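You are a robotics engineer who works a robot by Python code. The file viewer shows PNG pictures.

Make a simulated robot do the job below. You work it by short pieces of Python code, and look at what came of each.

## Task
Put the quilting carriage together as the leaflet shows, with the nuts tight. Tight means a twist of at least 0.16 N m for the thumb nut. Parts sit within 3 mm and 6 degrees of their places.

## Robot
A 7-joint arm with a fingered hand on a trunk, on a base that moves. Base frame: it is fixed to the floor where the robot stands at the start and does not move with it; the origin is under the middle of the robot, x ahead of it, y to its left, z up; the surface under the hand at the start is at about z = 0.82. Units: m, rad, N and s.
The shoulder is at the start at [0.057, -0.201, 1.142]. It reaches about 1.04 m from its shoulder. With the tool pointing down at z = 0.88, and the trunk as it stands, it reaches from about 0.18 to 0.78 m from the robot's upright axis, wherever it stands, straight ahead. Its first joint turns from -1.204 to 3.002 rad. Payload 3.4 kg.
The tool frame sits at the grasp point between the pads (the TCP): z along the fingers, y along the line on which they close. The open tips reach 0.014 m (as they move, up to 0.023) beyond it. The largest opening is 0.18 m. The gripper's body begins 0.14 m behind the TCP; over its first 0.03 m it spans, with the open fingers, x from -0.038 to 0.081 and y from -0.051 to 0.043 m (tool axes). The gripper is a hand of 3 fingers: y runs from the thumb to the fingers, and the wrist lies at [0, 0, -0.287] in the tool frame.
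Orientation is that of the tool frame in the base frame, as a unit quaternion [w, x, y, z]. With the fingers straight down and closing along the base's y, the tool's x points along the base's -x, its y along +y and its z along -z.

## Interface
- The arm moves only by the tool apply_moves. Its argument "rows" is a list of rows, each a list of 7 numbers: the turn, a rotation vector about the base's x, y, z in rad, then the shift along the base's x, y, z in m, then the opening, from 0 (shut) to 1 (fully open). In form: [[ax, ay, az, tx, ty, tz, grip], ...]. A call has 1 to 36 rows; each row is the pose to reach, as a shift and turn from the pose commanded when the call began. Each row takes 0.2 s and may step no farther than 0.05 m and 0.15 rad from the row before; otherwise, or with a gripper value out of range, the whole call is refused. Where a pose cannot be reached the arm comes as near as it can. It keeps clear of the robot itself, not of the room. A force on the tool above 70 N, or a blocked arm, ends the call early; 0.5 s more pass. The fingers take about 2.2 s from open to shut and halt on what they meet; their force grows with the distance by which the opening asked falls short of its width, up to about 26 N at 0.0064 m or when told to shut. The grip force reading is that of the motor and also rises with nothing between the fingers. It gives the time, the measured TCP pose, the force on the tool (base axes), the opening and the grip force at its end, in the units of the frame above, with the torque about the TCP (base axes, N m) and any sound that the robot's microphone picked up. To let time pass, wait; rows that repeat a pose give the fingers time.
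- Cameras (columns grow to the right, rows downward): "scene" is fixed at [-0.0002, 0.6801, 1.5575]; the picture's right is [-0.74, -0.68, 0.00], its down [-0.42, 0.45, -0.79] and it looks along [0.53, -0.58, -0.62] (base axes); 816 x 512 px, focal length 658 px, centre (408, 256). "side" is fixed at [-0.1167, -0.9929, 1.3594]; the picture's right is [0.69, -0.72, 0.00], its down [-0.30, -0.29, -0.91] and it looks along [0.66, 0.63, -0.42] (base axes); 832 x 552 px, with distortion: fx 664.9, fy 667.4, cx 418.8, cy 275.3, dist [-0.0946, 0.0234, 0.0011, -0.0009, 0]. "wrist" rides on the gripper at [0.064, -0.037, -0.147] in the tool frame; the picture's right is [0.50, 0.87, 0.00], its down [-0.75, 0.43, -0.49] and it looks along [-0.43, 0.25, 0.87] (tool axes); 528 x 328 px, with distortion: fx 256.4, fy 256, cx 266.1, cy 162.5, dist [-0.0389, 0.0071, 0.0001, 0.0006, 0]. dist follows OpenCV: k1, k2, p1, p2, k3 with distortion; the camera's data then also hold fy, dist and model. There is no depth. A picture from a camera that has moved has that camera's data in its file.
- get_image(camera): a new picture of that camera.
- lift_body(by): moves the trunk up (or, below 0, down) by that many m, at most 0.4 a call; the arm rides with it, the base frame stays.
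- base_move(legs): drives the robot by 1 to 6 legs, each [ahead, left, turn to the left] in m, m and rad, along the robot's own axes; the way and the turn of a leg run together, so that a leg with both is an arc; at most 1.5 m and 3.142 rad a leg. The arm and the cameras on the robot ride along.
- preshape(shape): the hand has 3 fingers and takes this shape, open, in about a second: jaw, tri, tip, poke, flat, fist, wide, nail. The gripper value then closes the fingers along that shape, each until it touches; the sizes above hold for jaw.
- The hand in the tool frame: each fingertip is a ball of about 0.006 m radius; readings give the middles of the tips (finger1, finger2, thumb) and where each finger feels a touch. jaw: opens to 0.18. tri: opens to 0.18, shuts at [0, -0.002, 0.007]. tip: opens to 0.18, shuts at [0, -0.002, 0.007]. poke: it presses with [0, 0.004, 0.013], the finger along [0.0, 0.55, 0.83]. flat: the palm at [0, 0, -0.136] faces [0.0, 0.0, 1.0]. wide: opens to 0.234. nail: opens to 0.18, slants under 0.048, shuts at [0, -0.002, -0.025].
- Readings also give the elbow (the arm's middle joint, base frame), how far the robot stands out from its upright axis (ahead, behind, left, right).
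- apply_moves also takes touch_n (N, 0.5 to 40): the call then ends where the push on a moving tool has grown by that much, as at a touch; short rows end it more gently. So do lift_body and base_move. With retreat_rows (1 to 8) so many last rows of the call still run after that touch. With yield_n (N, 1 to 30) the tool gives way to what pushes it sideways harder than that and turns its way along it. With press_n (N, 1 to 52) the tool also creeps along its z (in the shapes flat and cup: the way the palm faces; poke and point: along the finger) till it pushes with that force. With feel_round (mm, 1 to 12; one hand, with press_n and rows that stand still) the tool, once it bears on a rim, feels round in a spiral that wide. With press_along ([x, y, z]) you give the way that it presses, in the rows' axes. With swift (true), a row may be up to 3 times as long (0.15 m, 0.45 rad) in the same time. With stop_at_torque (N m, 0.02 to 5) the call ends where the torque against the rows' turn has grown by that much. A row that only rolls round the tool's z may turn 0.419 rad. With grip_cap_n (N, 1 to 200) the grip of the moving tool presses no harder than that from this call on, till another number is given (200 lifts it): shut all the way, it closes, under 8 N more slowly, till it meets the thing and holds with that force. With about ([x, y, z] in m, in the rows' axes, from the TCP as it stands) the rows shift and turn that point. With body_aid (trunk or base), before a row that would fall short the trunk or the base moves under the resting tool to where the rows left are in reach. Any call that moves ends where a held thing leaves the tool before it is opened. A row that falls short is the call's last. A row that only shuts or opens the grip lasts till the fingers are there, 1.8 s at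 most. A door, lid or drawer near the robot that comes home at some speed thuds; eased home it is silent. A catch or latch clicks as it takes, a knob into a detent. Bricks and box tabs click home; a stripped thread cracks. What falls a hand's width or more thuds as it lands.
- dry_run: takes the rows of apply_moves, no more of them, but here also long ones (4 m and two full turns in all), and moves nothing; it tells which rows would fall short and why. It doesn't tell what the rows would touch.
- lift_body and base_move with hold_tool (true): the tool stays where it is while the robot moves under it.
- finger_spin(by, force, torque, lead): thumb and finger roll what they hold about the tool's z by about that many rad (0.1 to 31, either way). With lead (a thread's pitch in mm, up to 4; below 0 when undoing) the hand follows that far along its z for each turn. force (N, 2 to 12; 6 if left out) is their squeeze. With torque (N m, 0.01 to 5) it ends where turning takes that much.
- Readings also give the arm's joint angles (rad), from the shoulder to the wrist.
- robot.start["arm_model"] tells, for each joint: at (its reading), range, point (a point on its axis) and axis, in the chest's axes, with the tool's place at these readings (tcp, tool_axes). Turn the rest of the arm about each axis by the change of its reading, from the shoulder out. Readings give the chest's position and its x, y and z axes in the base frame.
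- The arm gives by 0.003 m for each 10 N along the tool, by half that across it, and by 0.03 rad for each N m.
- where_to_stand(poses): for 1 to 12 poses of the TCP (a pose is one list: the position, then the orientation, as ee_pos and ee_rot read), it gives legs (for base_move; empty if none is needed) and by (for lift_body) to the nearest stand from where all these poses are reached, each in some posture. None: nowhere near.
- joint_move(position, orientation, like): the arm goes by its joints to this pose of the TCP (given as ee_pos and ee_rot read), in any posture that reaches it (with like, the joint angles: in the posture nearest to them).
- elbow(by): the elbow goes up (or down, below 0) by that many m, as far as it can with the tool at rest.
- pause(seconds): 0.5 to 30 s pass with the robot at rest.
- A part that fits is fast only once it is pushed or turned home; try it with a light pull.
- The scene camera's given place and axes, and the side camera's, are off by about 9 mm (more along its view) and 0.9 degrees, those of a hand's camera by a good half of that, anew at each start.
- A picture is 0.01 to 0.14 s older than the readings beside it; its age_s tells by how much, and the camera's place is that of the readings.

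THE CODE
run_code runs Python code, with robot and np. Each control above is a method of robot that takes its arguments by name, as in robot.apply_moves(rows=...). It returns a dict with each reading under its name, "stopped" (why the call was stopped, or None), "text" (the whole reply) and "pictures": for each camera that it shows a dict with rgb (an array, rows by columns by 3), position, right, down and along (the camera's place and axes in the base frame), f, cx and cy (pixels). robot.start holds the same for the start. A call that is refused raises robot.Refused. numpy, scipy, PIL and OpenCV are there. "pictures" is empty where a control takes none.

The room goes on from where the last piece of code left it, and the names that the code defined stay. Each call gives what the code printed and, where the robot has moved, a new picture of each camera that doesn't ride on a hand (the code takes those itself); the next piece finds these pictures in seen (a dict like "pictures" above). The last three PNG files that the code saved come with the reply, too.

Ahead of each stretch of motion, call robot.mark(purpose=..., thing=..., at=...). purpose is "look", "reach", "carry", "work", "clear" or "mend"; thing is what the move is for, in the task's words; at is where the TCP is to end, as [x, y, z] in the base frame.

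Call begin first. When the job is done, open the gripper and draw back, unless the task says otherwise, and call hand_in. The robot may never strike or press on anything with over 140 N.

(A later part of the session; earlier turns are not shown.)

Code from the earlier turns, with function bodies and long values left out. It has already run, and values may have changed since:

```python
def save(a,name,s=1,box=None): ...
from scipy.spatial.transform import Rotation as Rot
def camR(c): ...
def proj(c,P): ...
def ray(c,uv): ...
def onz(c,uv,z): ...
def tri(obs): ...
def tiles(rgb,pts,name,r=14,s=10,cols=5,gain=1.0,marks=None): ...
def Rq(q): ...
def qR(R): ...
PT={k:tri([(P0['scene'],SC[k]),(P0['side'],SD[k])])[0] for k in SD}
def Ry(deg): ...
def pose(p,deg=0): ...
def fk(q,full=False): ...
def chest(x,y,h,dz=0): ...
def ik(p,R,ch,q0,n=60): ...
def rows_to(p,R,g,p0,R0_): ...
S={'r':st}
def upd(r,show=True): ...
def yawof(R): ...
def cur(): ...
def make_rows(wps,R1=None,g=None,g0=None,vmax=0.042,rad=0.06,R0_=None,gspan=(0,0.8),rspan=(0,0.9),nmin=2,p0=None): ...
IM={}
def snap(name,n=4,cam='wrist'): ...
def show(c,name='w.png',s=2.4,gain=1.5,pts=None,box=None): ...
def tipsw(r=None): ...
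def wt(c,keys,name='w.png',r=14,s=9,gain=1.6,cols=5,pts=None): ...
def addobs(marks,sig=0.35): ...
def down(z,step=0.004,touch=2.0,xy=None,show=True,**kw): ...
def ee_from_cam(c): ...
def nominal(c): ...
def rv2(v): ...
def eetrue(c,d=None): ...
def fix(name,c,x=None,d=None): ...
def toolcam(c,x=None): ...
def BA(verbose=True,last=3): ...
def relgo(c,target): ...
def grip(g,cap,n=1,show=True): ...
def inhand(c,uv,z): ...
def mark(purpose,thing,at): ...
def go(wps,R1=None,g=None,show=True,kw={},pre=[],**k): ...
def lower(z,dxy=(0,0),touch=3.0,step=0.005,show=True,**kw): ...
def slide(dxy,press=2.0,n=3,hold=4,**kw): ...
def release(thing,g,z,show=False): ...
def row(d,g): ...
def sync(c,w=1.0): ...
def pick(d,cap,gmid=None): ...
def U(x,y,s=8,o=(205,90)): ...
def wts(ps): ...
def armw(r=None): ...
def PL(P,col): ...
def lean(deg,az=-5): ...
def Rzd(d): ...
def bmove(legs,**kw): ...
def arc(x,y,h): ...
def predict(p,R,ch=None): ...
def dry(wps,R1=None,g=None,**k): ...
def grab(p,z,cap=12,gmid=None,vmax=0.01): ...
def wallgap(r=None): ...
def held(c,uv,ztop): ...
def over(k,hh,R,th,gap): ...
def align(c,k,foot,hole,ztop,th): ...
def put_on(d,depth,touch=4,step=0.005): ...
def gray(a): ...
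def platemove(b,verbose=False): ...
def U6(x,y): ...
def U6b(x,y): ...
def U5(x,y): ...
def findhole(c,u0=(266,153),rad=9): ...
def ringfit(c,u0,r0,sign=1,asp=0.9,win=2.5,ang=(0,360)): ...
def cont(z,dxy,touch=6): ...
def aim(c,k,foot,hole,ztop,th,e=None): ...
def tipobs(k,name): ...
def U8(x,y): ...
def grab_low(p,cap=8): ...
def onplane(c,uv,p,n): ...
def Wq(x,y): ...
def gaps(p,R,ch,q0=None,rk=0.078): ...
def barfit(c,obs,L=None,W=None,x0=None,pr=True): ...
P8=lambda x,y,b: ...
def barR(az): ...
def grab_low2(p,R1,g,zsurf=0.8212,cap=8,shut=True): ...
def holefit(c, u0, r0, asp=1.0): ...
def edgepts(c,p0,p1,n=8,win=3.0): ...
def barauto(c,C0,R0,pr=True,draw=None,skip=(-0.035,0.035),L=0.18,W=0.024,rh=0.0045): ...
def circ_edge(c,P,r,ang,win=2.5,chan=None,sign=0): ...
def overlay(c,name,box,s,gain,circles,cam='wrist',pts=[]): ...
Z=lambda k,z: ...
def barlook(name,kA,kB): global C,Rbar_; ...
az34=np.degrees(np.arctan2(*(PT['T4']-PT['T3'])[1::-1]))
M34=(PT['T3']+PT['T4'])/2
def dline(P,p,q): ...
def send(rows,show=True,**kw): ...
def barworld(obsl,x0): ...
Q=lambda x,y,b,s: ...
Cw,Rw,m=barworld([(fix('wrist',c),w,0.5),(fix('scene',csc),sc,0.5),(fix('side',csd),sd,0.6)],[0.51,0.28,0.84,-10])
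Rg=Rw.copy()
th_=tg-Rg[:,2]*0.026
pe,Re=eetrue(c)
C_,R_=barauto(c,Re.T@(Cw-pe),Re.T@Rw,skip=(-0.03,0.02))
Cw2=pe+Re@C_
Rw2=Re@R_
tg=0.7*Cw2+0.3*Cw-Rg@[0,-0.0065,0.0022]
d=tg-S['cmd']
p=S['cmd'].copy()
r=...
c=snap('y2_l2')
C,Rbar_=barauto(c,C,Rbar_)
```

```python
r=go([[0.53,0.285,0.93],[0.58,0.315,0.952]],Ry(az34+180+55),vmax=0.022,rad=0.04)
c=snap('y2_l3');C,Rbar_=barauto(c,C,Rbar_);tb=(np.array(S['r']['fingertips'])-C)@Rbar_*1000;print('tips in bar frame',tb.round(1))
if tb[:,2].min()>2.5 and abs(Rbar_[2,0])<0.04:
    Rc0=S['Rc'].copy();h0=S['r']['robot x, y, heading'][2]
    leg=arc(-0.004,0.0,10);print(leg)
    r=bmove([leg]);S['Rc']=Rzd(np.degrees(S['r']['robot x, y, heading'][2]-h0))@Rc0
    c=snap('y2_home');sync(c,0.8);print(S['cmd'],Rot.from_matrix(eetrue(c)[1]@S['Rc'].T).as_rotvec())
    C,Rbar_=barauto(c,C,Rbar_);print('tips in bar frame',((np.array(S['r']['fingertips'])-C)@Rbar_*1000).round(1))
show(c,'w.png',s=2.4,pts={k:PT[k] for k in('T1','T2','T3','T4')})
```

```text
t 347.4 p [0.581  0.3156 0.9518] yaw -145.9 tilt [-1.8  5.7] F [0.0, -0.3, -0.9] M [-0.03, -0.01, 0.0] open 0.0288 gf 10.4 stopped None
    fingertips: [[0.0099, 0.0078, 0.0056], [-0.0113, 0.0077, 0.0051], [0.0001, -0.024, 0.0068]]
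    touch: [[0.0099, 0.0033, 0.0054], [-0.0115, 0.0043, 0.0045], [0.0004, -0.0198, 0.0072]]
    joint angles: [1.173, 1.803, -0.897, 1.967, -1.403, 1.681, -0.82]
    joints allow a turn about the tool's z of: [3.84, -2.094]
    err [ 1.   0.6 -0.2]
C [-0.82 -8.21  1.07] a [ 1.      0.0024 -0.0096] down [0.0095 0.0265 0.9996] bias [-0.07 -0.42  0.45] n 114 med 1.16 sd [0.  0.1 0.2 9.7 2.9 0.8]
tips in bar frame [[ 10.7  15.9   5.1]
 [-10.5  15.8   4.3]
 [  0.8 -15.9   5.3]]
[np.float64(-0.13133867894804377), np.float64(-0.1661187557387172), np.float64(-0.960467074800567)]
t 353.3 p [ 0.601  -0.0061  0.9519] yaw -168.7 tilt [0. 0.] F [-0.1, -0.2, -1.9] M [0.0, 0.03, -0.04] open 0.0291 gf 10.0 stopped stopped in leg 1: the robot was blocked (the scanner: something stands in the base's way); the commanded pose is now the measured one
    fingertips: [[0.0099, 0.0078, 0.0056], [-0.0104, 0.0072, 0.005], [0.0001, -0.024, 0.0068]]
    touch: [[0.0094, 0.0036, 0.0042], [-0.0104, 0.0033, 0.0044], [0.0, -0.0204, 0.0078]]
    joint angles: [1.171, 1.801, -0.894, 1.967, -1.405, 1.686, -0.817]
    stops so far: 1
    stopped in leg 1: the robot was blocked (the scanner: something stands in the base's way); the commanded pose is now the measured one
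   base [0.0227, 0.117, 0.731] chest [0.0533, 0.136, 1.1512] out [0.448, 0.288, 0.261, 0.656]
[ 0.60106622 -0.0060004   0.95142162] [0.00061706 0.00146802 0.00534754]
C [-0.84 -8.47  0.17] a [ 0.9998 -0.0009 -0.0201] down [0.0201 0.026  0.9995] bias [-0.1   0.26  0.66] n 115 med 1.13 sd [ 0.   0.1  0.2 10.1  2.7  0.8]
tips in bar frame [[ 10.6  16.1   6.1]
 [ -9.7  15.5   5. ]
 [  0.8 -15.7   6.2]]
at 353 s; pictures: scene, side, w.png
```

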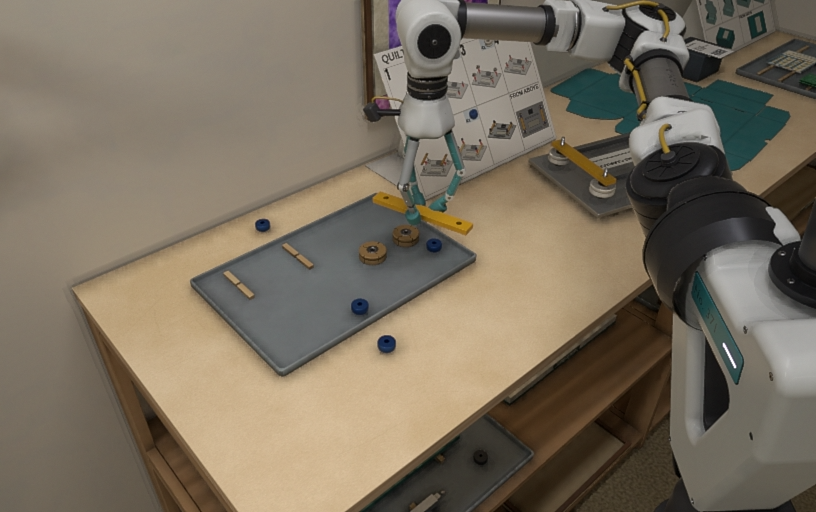

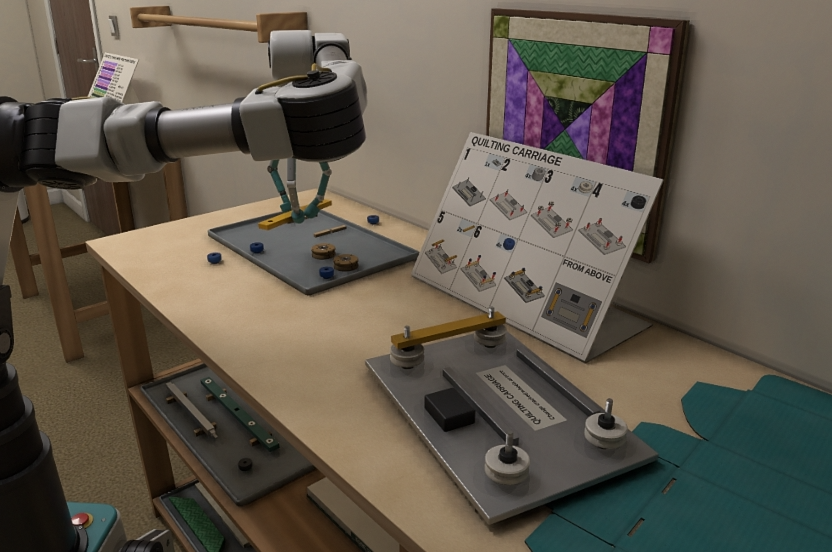

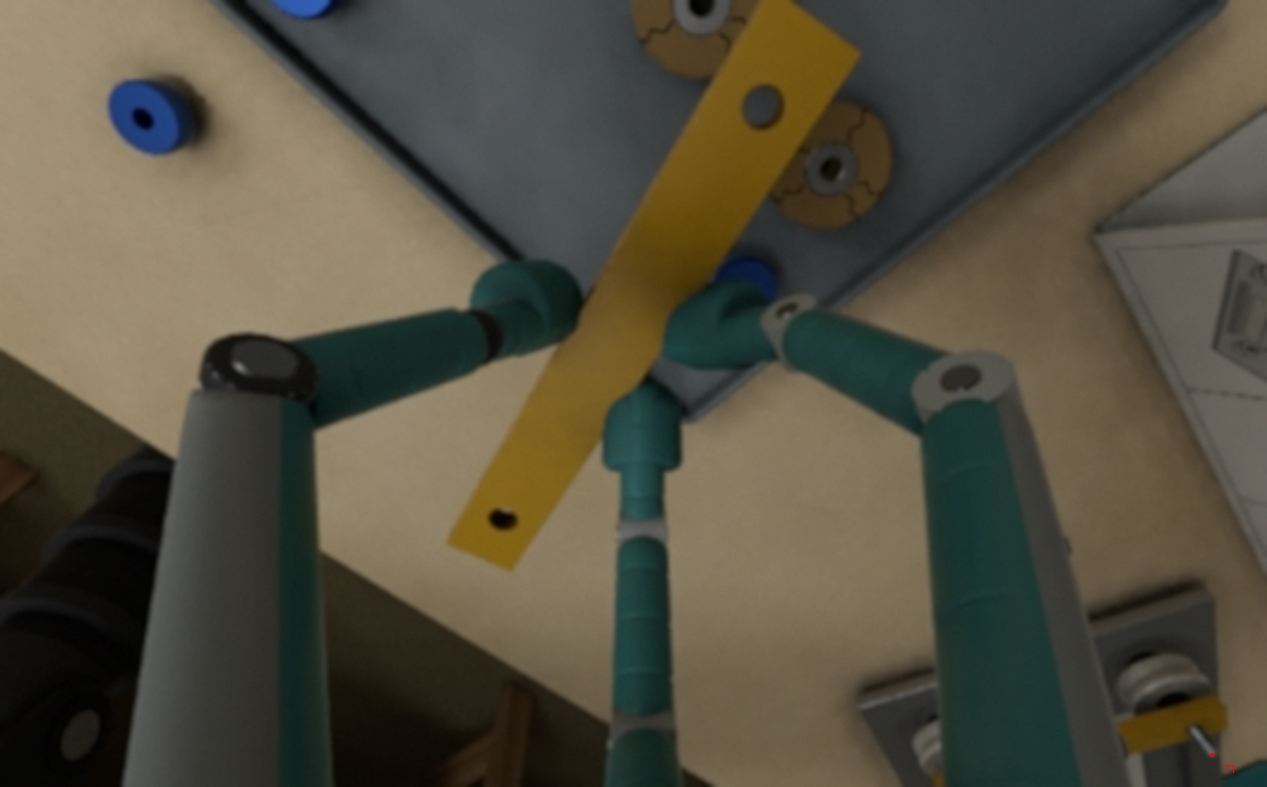

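```python
def arc2(p0,p1):
    x0,y0,h0=p0;th=np.radians(p1[2]-h0);d=Rzd(-(h0+np.degrees(th)/2))[:2,:2]@[p1[0]-x0,p1[1]-y0]/np.sinc(th/2/np.pi);return [d[0],d[1],th]
x0,y0,h0=S['r']['robot x, y, heading'];p1=(-0.008,0.075,35);p2=(-0.006,0.0,10)
legs=[arc2((x0,y0,np.degrees(h0)),p1),arc2(p1,p2)];print(legs)
Rc0=eetrue(c)[1]
r=bmove(legs);S['Rc']=Rzd(np.degrees(S['r']['robot x, y, heading'][2]-h0))@Rc0
c=snap('y2_home');sync(c,0.8);print(S['cmd'],Rot.from_matrix(eetrue(c)[1]@S['Rc'].T).as_rotvec())
C,Rbar_=barauto(c,C,Rbar_);print('tips in bar frame',((np.array(S['r']['fingertips'])-C)@Rbar_*1000).round(1))
show(c,'w.png',s=2.4,pts={k:PT[k] for k in('T1','T2','T3','T4')})
```

```text
[[np.float64(-0.050187812298171014), np.float64(-0.01381777600499479), np.float64(-0.1201347618019846)], [np.float64(-0.027067709185395795), np.float64(-0.07061517237915226), np.float64(-0.4363323129985824)]]
t 356.1 p [ 0.4288 -0.4037  0.9526] yaw 160.3 tilt [-3.6  2.7] F [0.5, -0.6, -1.8] M [-0.02, 0.01, -0.01] open 0.0291 gf 10.7 stopped None
    fingertips: [[0.0099, 0.0078, 0.0056], [-0.0104, 0.0072, 0.005], [0.0001, -0.024, 0.0068]]
    touch: [[0.0101, 0.004, 0.0053], [-0.0108, 0.004, 0.0052], [0.001, -0.0208, 0.0069]]
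    joint angles: [1.171, 1.799, -0.894, 1.967, -1.405, 1.686, -0.817]
    stops so far: 1
   base [-0.0034, -0.0011, 0.198] chest [0.032, -0.0007, 1.1508] out [0.448, 0.28, 0.269, 0.656]
[ 0.42887979 -0.40411515  0.95255963] [ 0.0013302   0.00108554 -0.00796197]
C [-0.69 -8.02  2.23] a [1.     0.0053 0.0072] down [-0.0075  0.0574  0.9983] bias [0.31 0.1  0.86] n 107 med 1.15 sd [ 0.   0.   0.2 10.2  2.2  0.6]
tips in bar frame [[ 10.7  15.5   4.2]
 [ -9.6  15.1   3.7]
 [  0.7 -16.2   3.6]]
at 356 s; pictures: scene, side, w.png
```

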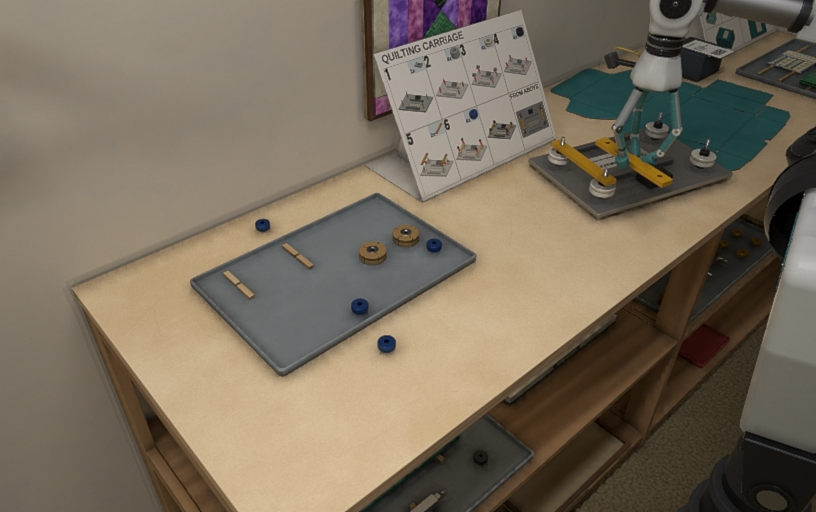

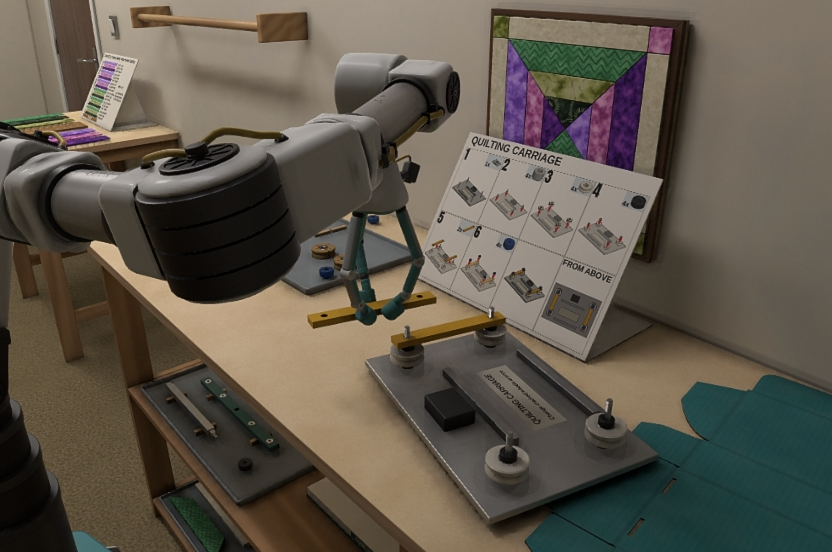

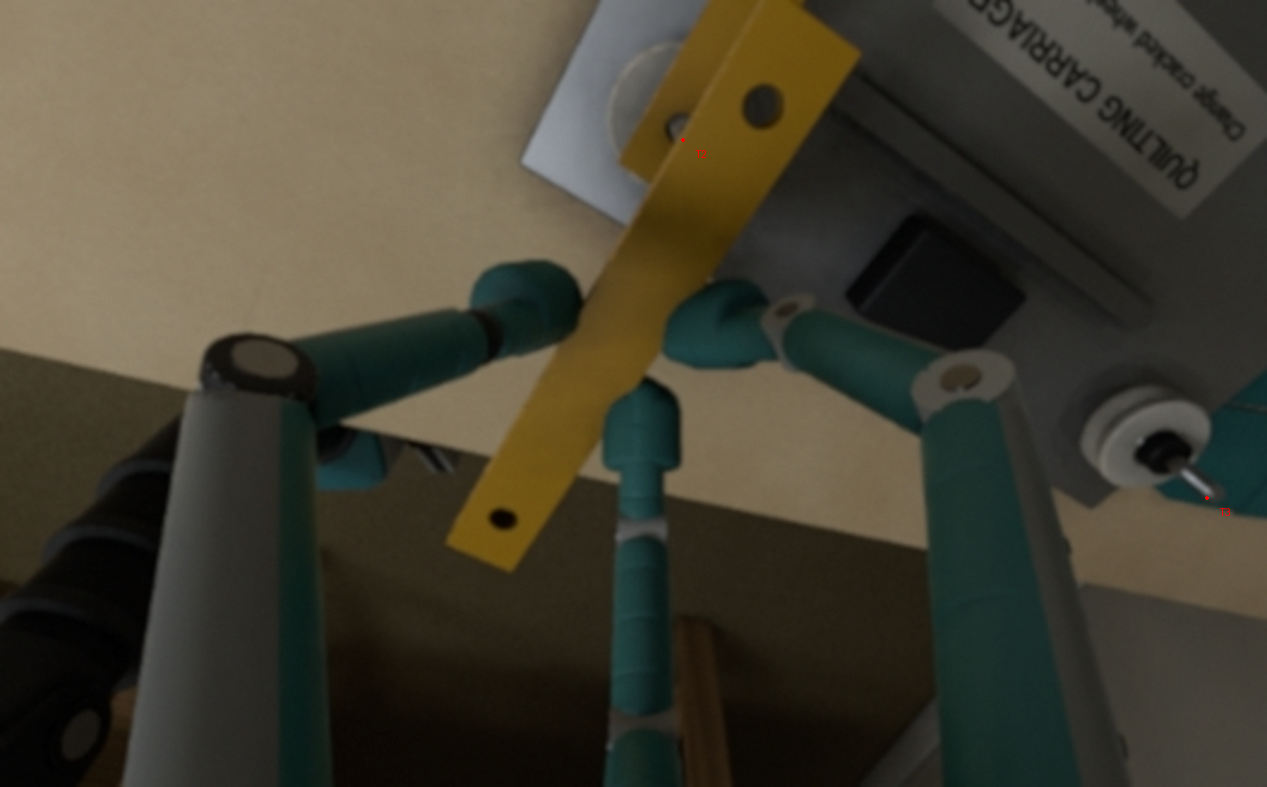

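```python
S['Rc']=rv2(0.5*Rot.from_matrix(eetrue(c)[1]@S['Rc'].T).as_rotvec())@S['Rc']
Cb2=np.array([-0.0008,-0.0081,0.0016]);Rb2=rv2(np.array([-0.035,0,0.004]))@np.eye(3);print(Rb2[:,0],Rb2[:,2])
Rt=barR(az34)@Rb2.T;t=M34+[0,0,0.010+0.007]-Rt@Cb2;n34=np.array([-np.sin(np.radians(az34)),np.cos(np.radians(az34)),0])
t1=t+0.027*n34+[0,0,0.008];print(t1,predict(t1,Rt))
wps=[[0.47,-0.58,0.95],t1];dry(wps,Rt,vmax=0.035)
r=go(wps,Rt,vmax=0.035)
c=snap('y2_o0');C,Rbar_=barauto(c,C,Rbar_)
show(c,'w.png',s=2.4,pts={k:PT[k] for k in('T3','T4')})
cf=fix('wrist',c);cir=[(PT[k],0.0039,(255,0,0)) for k in('T3','T4')]+[(Z(k,0.869),0.0243,(0,255,0)) for k in('T3','T4')]+[(Z(k,0.8775),0.01,(0,255,255)) for k in('T3','T4')]
for nm,k,gn in(('w1.png','T4',2.5),('w2.png','T3',2.0)):
    u=proj(cf,PT[k])[0];x0=int(u[0])-40;y0=max(0,int(u[1])-(40 if nm=='w1.png' else 50));overlay(c,nm,(x0,y0,x0+80,y0+75),10,gn,cir);print(nm,x0,y0,u)
```

```text
[ 0.999992    0.00399917 -0.00006999] [-0.00006999  0.03499276  0.99938756]
[ 0.45767517 -0.6681647   0.93065721] (array([ 0.85,  1.86, -0.9 ,  1.19, -1.28,  1.52, -1.62]), np.float64(0.0), array([ 0.11, -0.57,  1.23]), (0.3961, array([ 0.41 , -0.778,  1.214])))
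11 every row is in reach
t 358.6 p [ 0.4579 -0.6684  0.9293] yaw 159.3 tilt [13.3 28.1] F [0.3, 0.2, -0.7] M [-0.04, 0.0, -0.02] open 0.0291 gf 9.4 stopped None
    fingertips: [[0.0099, 0.0078, 0.0056], [-0.0104, 0.0072, 0.005], [0.0001, -0.024, 0.0068]]
    touch: [[0.0097, 0.0033, 0.0052], [-0.0116, 0.0039, 0.0047], [-0.0001, -0.02, 0.0076]]
    joint angles: [1.117, 1.831, -1.031, 1.216, -1.407, 1.6, -1.59]
    joints allow a turn about the tool's z of: [4.538, -1.396]
    stops so far: 1
    err [ 0.2 -0.2 -1.4]
C [-0.82 -8.37  1.89] a [ 1.      0.0031 -0.0015] down [0.0012 0.083  0.9965] bias [0.03 0.23 0.54] n 115 med 1.38 sd [ 0.   0.   0.2 11.2  2.2  0.6]
w1.png 304 24 [344.22869975  64.78041878]
w2.png 201 161 [241.94996964 211.06536222]
at 359 s; pictures: scene, side, w.png, w1.png, w2.png
```

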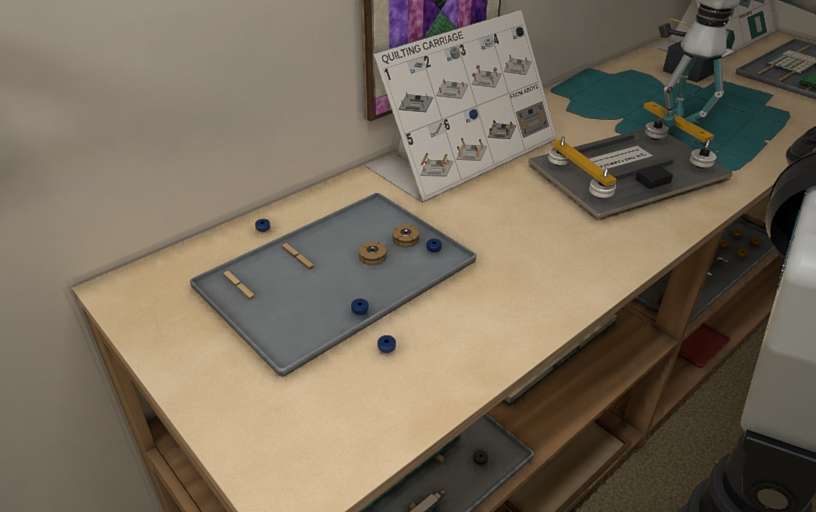

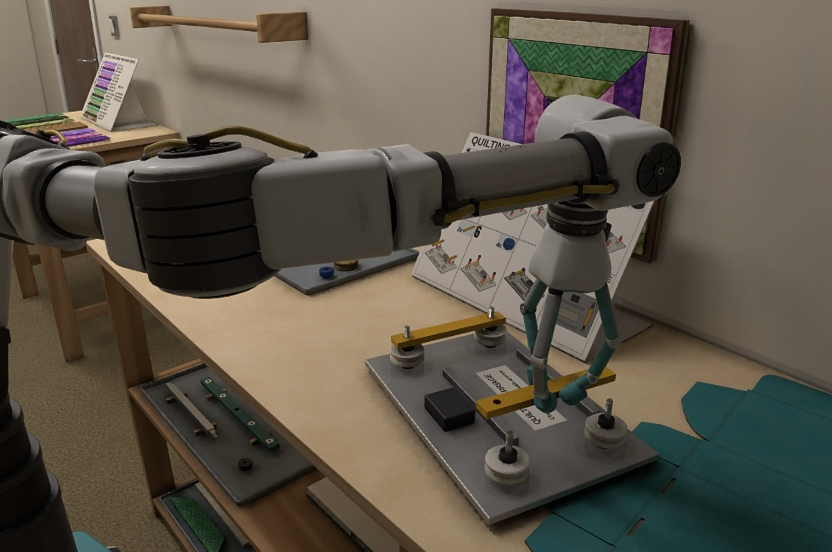

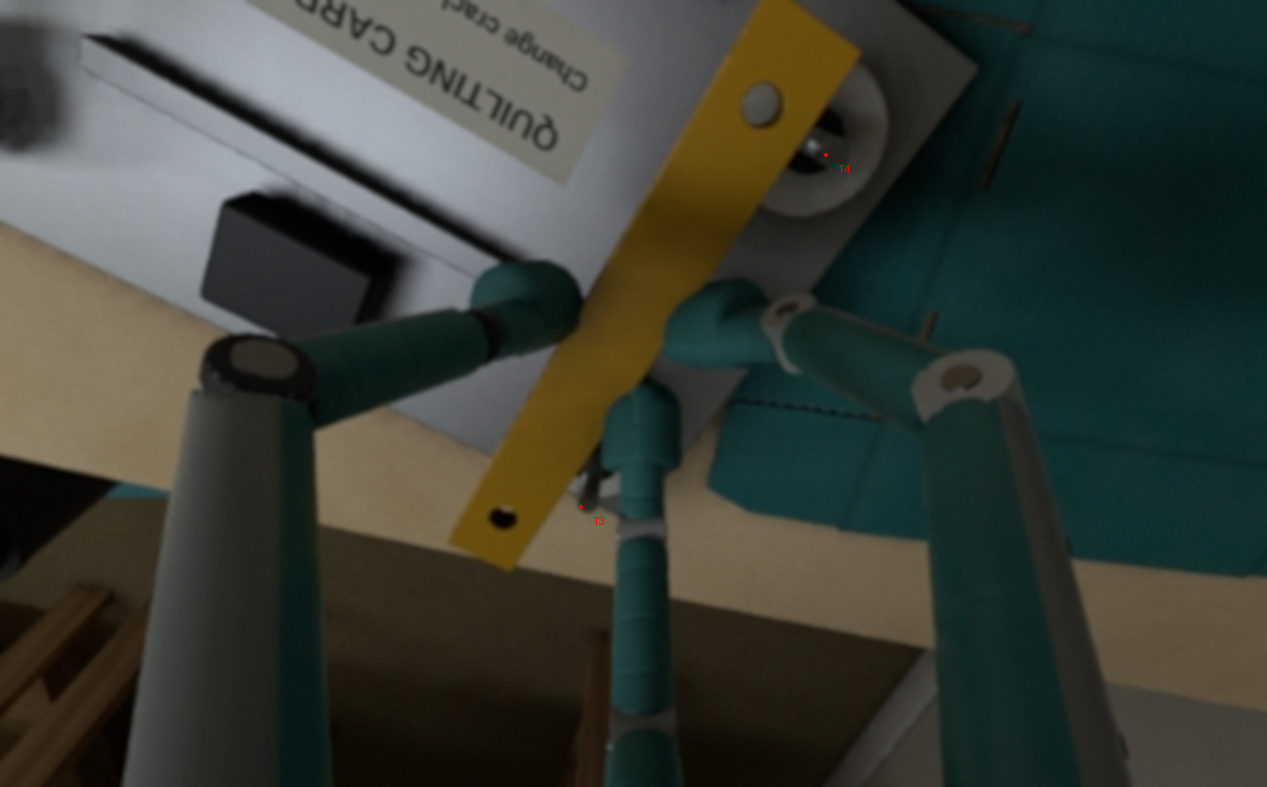

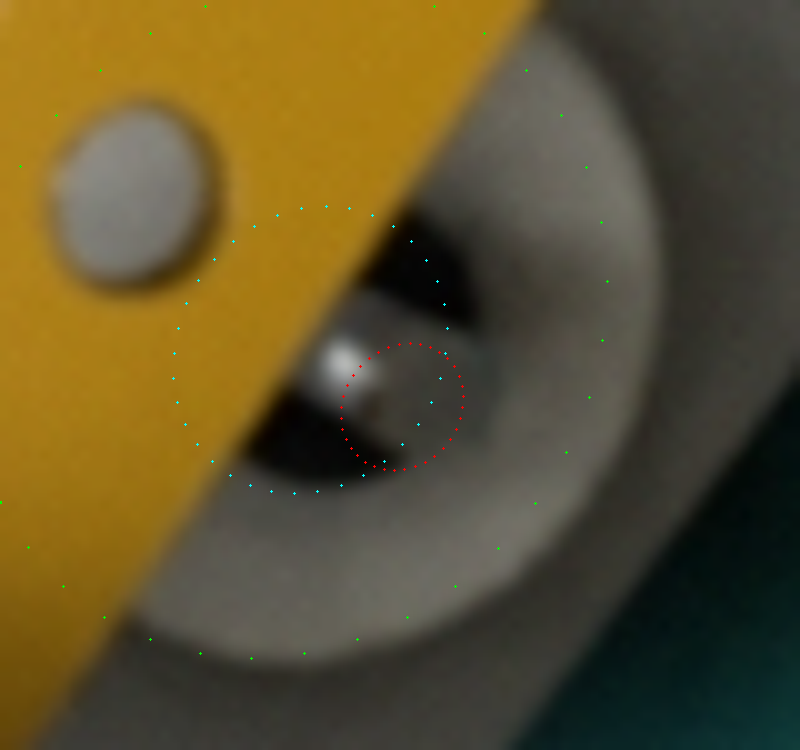

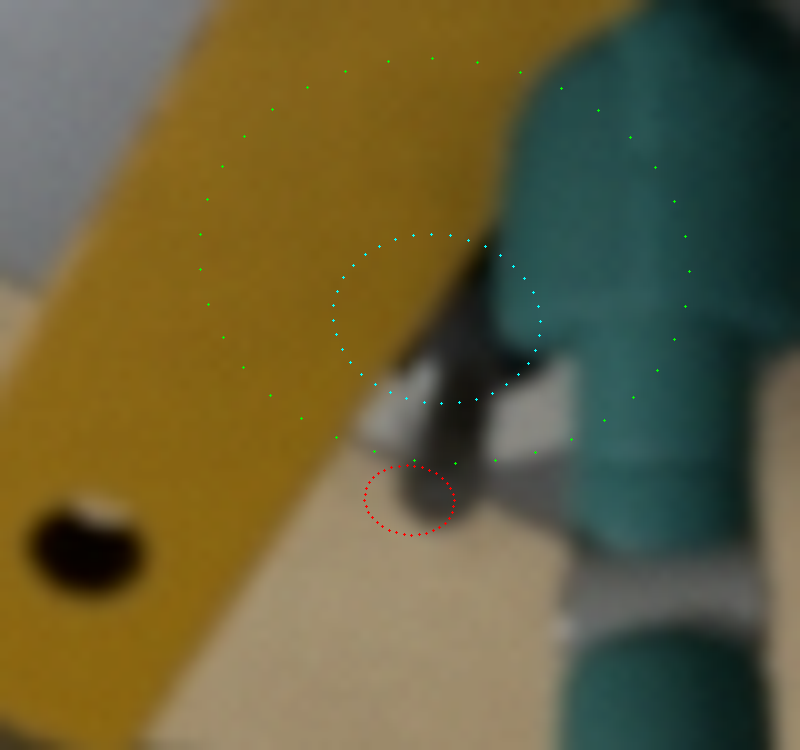

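```python
cs=snap('side_y2o0',n=6,cam='side')
try: print(platemove(cs))
except Exception as e: print(e)
cf=fix('wrist',c)
o4=onz(cf,(347.6,63.2),0.9042);o3=onz(cf,(245.2,209.7),0.9042);print((o4-PT['T4'])*1000,(o3-PT['T3'])*1000,np.linalg.norm(o4-o3))
pe,Re=eetrue(c);print(pe,c['ee'][0],ee_from_cam(c)[0]);print(Rot.from_matrix(c['ee'][1]@ee_from_cam(c)[1].T).as_rotvec())
hA=pe+Re@(Cb2+0.07*Rb2[:,0]);hB=pe+Re@(Cb2-0.07*Rb2[:,0])
cor=[pe+Re@(Cb2+Rb2@[i*0.09,j*0.012,k]) for i in(-1,1) for j in(-1,1) for k in(0,0.009)]
overlay(cs,'s1.png',(465,360,635,490),7,1.4,[(PT[k],0.0039,(255,0,0)) for k in('T3','T4')]+[(hA,0.0045,(255,255,255)),(hB,0.0045,(255,255,255))],cam='side',pts=[(p,(0,255,0)) for p in cor])
```

```text
plate moved mm,mm,mrad [1.34 0.44 3.5 ] patches 8
[0.00133572 0.00043998 0.0035049 ]
[ 1.2893537  -1.91410621 -0.26480634] [ 2.01645619 -2.60605161 -0.01835333] 0.13976501247254072
[ 0.45797478 -0.66935693  0.92954159] [ 0.4579 -0.6684  0.9293] [ 0.45804956 -0.67031386  0.92978319]
[-0.0031462   0.00369409  0.00034581]
at 359 s; pictures: s1.png
```

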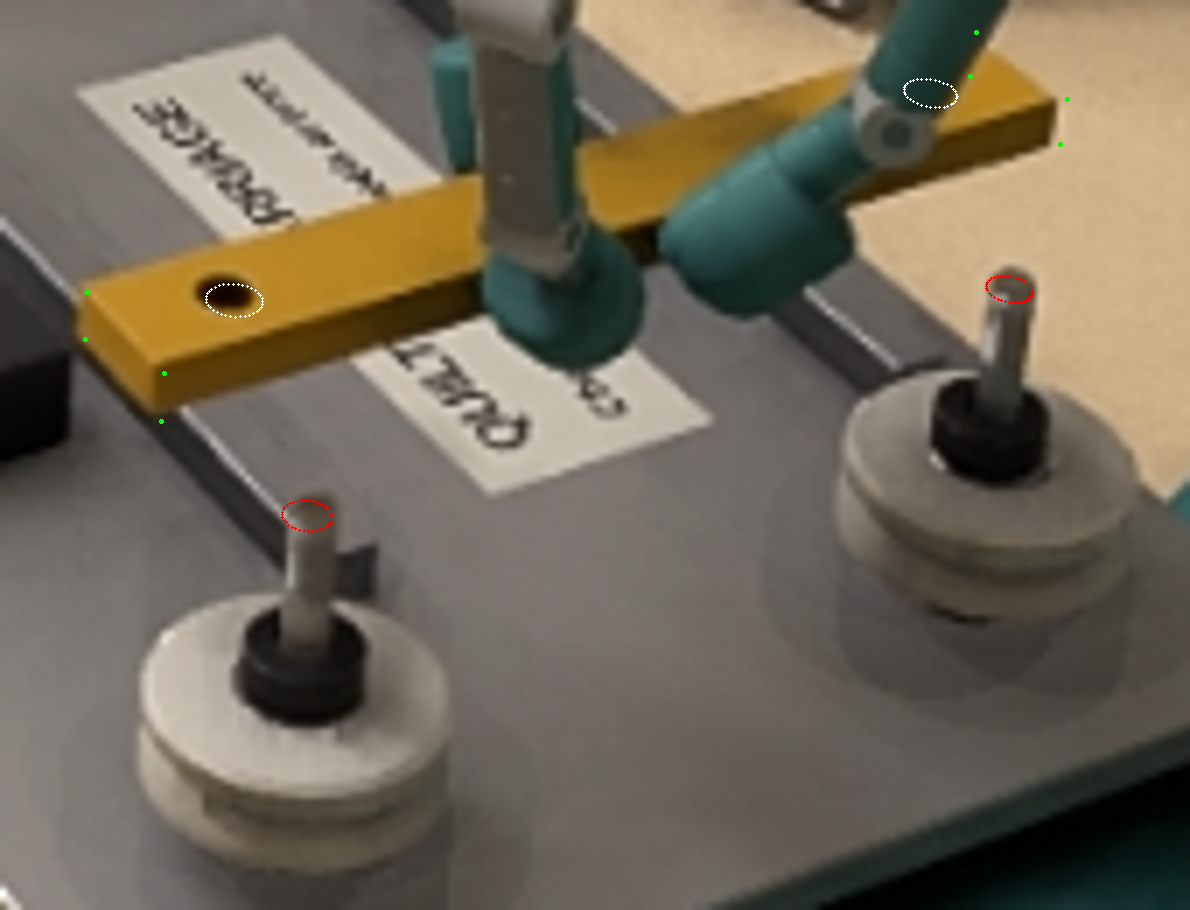

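```python
Rb2=rv2(np.array([-0.055,0,0.0035]));Cb2=np.array([-0.0008,-0.0082,0.0017])
hA=pe+Re@(Cb2+0.07*Rb2[:,0]);hB=pe+Re@(Cb2-0.07*Rb2[:,0])
PT0={k:PT[k].copy() for k in('T1','T2','T3','T4')}
PT['T4']=o4.copy();PT['T3']=o3.copy()
azn=np.degrees(np.arctan2(*(o4-o3)[1::-1]));print(azn,az34,np.degrees(np.arctan2(*(hA-hB)[1::-1])))
Rt=barR(azn)@Rb2.T;t=(o3+o4)/2+[0,0,0.010+0.0025]-Rt@Cb2
dR=Rt@Re.T;print(Rot.from_matrix(dR).as_rotvec(),t-pe,pe-S['cmd'])
# keep the commanded-to-measured offsets half
S['Rc']=rv2(0.6*Rot.from_matrix(Re@S['Rc'].T).as_rotvec())@S['Rc'];S['cmd']=S['cmd']+0.7*(pe-S['cmd'])
r=go([t+[0,0,0.008]+0.003*n34,t],Rt,vmax=0.012,rad=0.008,rspan=(0,0.6))
c,hA,hB=barlook('y2_o1','T4','T3')
```

```text
-20.721014926065827 -20.879810784094264 -20.94562112945119
[ 0.02177894 -0.00441384  0.00395965] [-0.00829739 -0.02642133 -0.01159486] [ 0.00029962 -0.00119223 -0.00111562]
t 360.4 p [ 0.4484 -0.6949  0.9181] yaw 159.3 tilt [21.5 50.9] F [-0.9, -0.4, -0.5] M [-0.02, 0.01, 0.02] open 0.0291 gf 9.6 stopped None
    fingertips: [[0.0099, 0.0078, 0.0056], [-0.0104, 0.0072, 0.005], [0.0001, -0.024, 0.0068]]
    touch: [[0.0099, 0.0039, 0.0056], [-0.0111, 0.0038, 0.0055], [0.0009, -0.0205, 0.0075]]
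    joint angles: [1.129, 1.833, -1.075, 1.127, -1.375, 1.585, -1.684]
    joints allow a turn about the tool's z of: [4.712, -1.222]
    stops so far: 1
    err [-1.3  0.9  0.2]
C [-0.72 -8.36  1.87] a [ 1.      0.0034 -0.0036] down [0.0033 0.0694 0.9976] bias [0.1  0.21 0.46] n 113 med 1.19 sd [ 0.   0.   0.2 14.2  2.1  0.6]
A [-0.8  0.3 12.5] B [-0.9  0.9 11.9] down [-0.001 -0.015 -1.   ] ee-cmd [-1.   0.5 -0.1]
w1.png 272 4
w2.png 164 160
at 360 s; pictures: scene, side, w1.png, w2.png, s1.png
```

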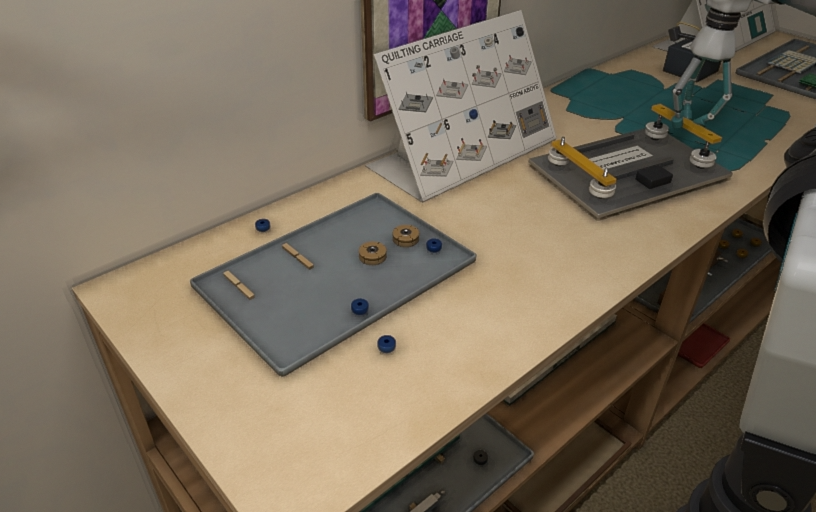

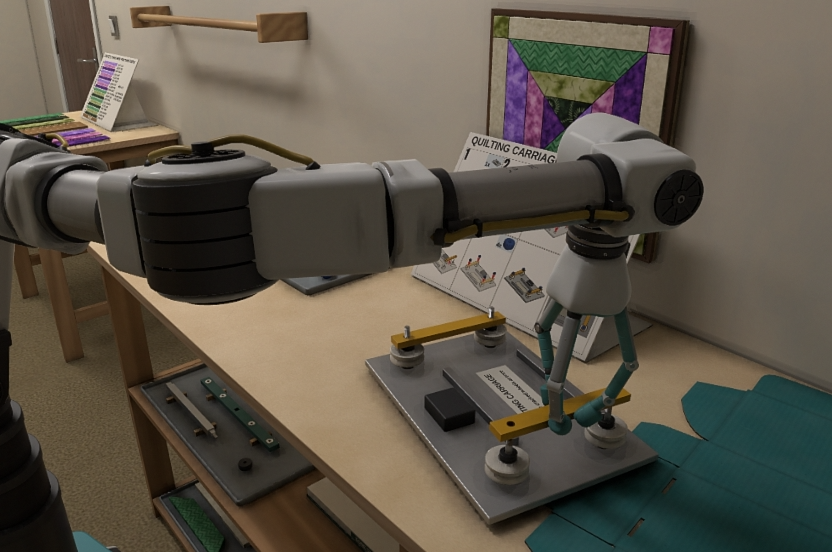

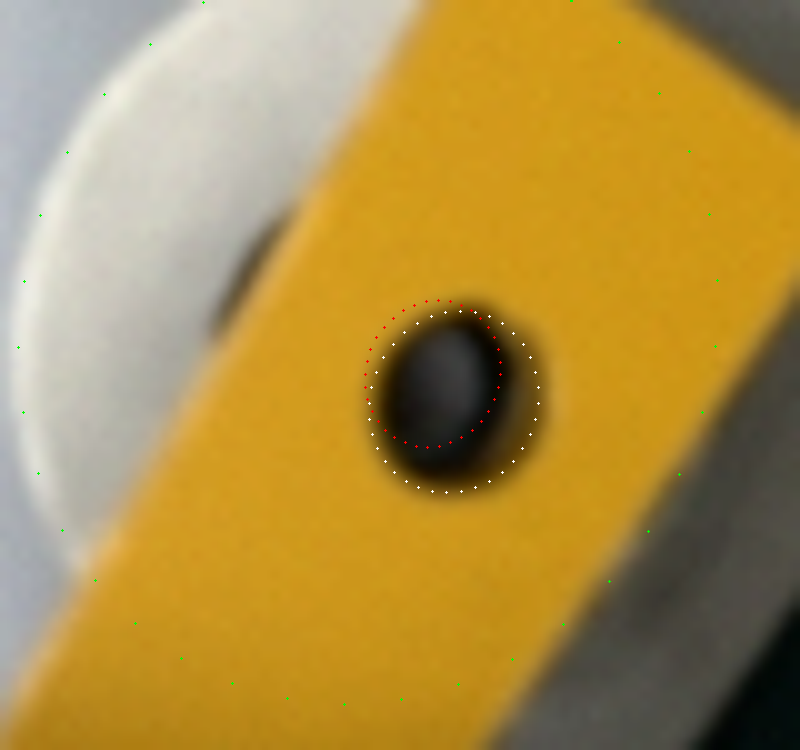

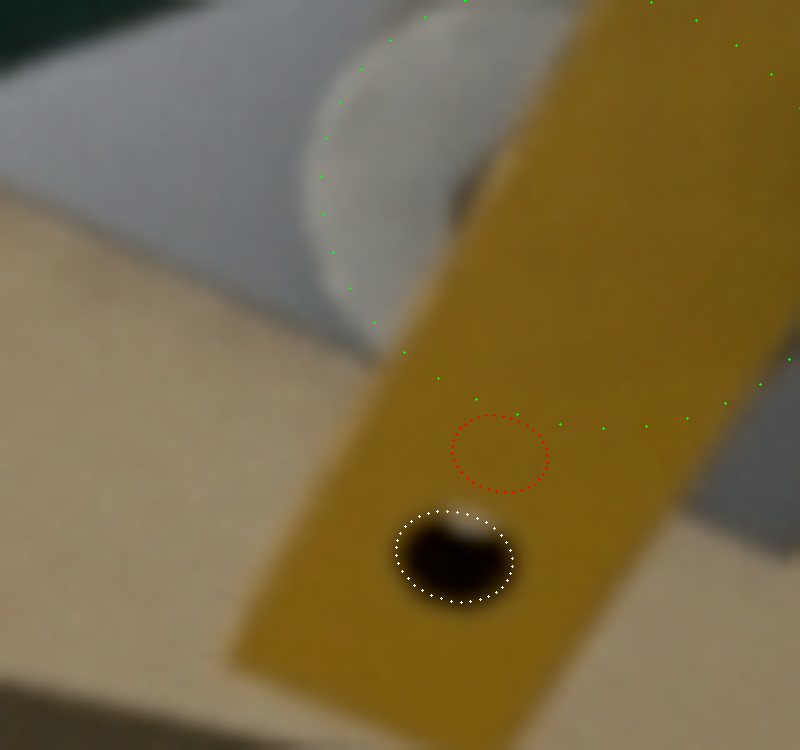

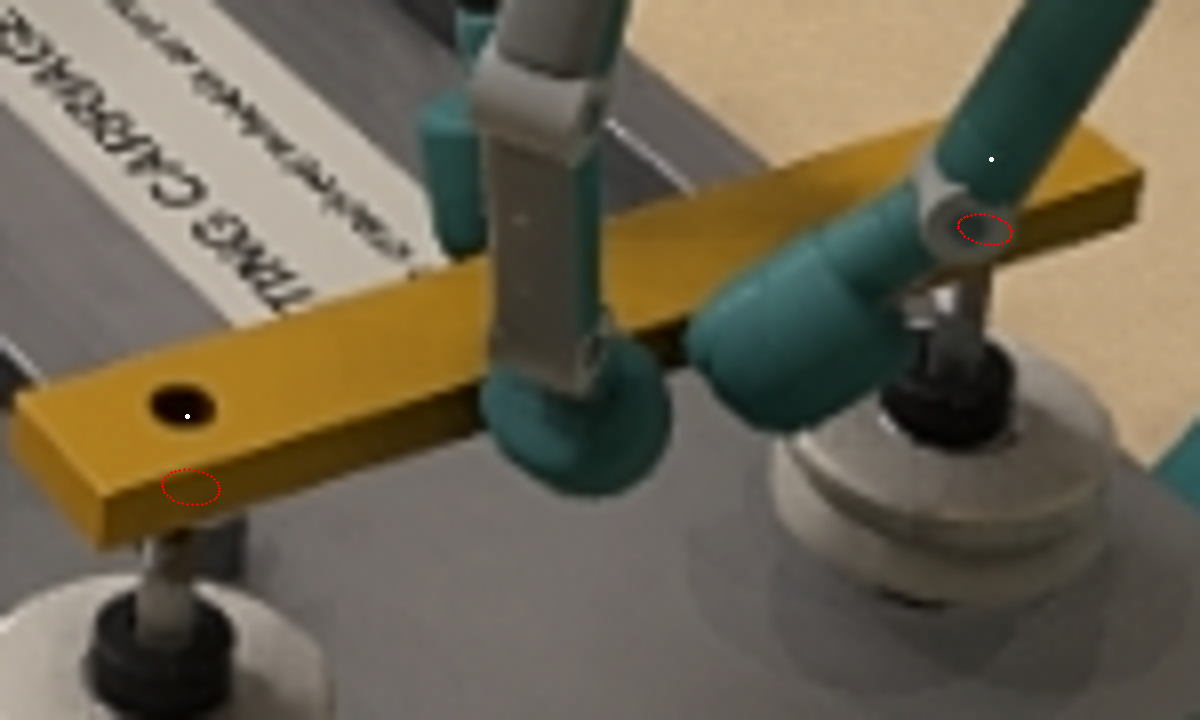

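```python
cs1=IM['side_y2_o1'];cs0=IM['side_y2o0'];cd=fix('side',cs1)
u=proj(cd,(hA+hB)/2)[0];x0=int(u[0])-75;y0=int(u[1])-35
fb=holefit(cs1,(x0+182/8,y0+405/8),4.0,0.68);print(fb[:2])
show(cs0,'s0.png',s=20,gain=1.5,pts={},box=(495,415,525,460));show(cs1,'s1.png',s=20,gain=1.5,pts={},box=(495,415,525,460))
tip3=onz(cd,(510.0,432.6),0.9042);print('T3 by side',tip3)
for z in(0.9155,0.9165,0.9175): print(z,((onz(cd,fb[0],z)-tip3)*1000).round(2))
```

```text
(array([510.78817749, 423.91845703]), array([4.4 , 7.97]))
T3 by side [ 0.38689528 -0.66013679  0.9042    ]
0.9155 [ 0.46  0.22 11.3 ]
0.9165 [-0.67 -0.53 12.3 ]
0.9175 [-1.8  -1.29 13.3 ]
at 360 s; pictures: s0.png, s1.png
```

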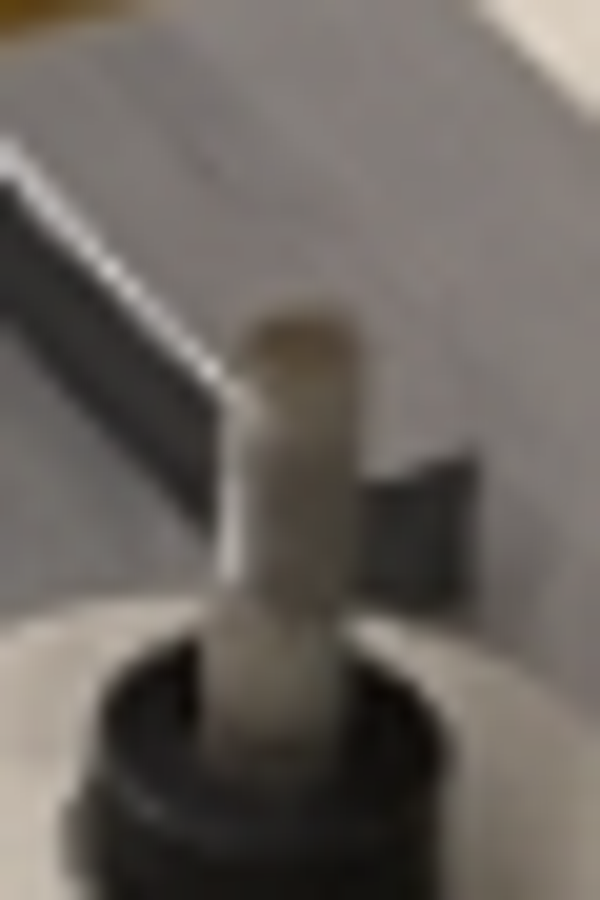

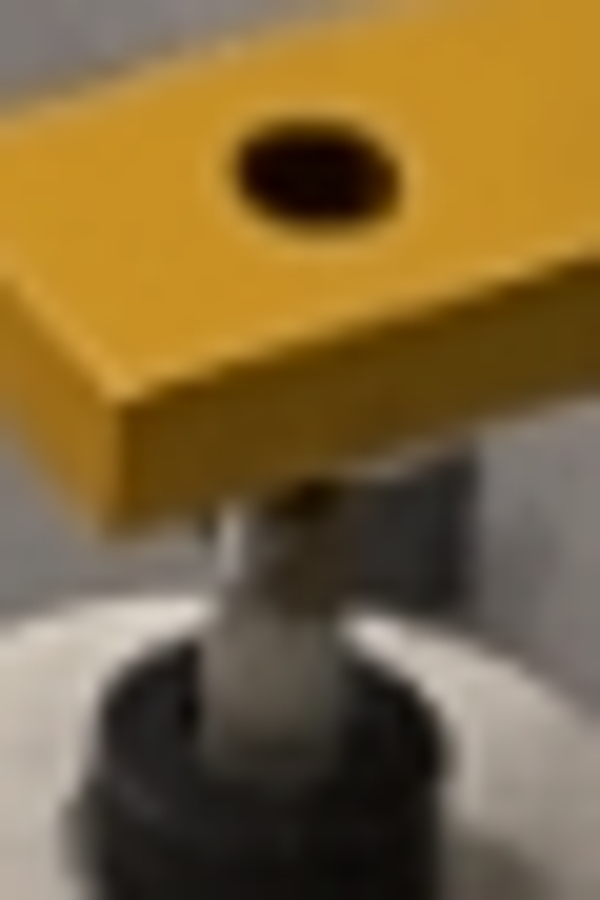

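```python
PT['T4'][:2]+=[-0.0001,0.00075];PT['T3'][:2]+=[-0.0001,0.0012]
dxy=np.array([0.0007,0.0005])
zs=[0.001,0.002,0.0035,0.005,0.008,0.012,0.016,0.020,0.024,0.027,0.029,0.031,0.033,0.035]
r=send([row([dxy[0],dxy[1],-z],S['g']) for z in zs],touch_n=3.5)
c,hA,hB=barlook('y2_o2','T4','T3')
```

```text
t 362.8 p [ 0.4494 -0.6959  0.9009] yaw 159.3 tilt [21.5 50.9] F [0.6, 0.9, -0.3] M [0.01, 0.01, -0.02] open 0.0273 gf 9.8 stopped stopped in row 10: the force on the tool changed by as much as was asked; the commanded pose now lies on the row's line, as far along as the tool got
    fingertips: [[0.0074, 0.0084, 0.0043], [-0.0072, 0.0081, 0.0042], [0.0009, -0.0235, 0.0072]]
    touch: [[0.0067, 0.0041, 0.0051], [-0.0081, 0.004, 0.0046], [-0.0003, -0.0195, 0.0076]]
    joint angles: [1.119, 1.831, -1.119, 1.131, -1.351, 1.538, -1.688]
    joints allow a turn about the tool's z of: [4.712, -1.222]
    stops so far: 1
    stopped in row 10: the force on the tool changed by as much as was asked; the commanded pose now lies on the row's line, as far along as the tool got
    err [-1.  -0.6  0. ]
C [-0.94 -8.06 -0.55] a [ 0.9995 -0.0046 -0.0322] down [0.0325 0.0903 0.9954] bias [-0.32 -0.45 -0.48] n 106 med 1.15 sd [ 0.   0.1  0.2 12.6  2.3  0.7]
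A [ 0.1 -0.6 -0.3] B [-0.2 -1.4 -5. ] down [ 0.019 -0.046 -0.999] ee-cmd [-0.7 -0.3 -0.3]
w1.png 273 5
w2.png 165 161
at 363 s; pictures: scene, side, w1.png, w2.png, s1.png
```

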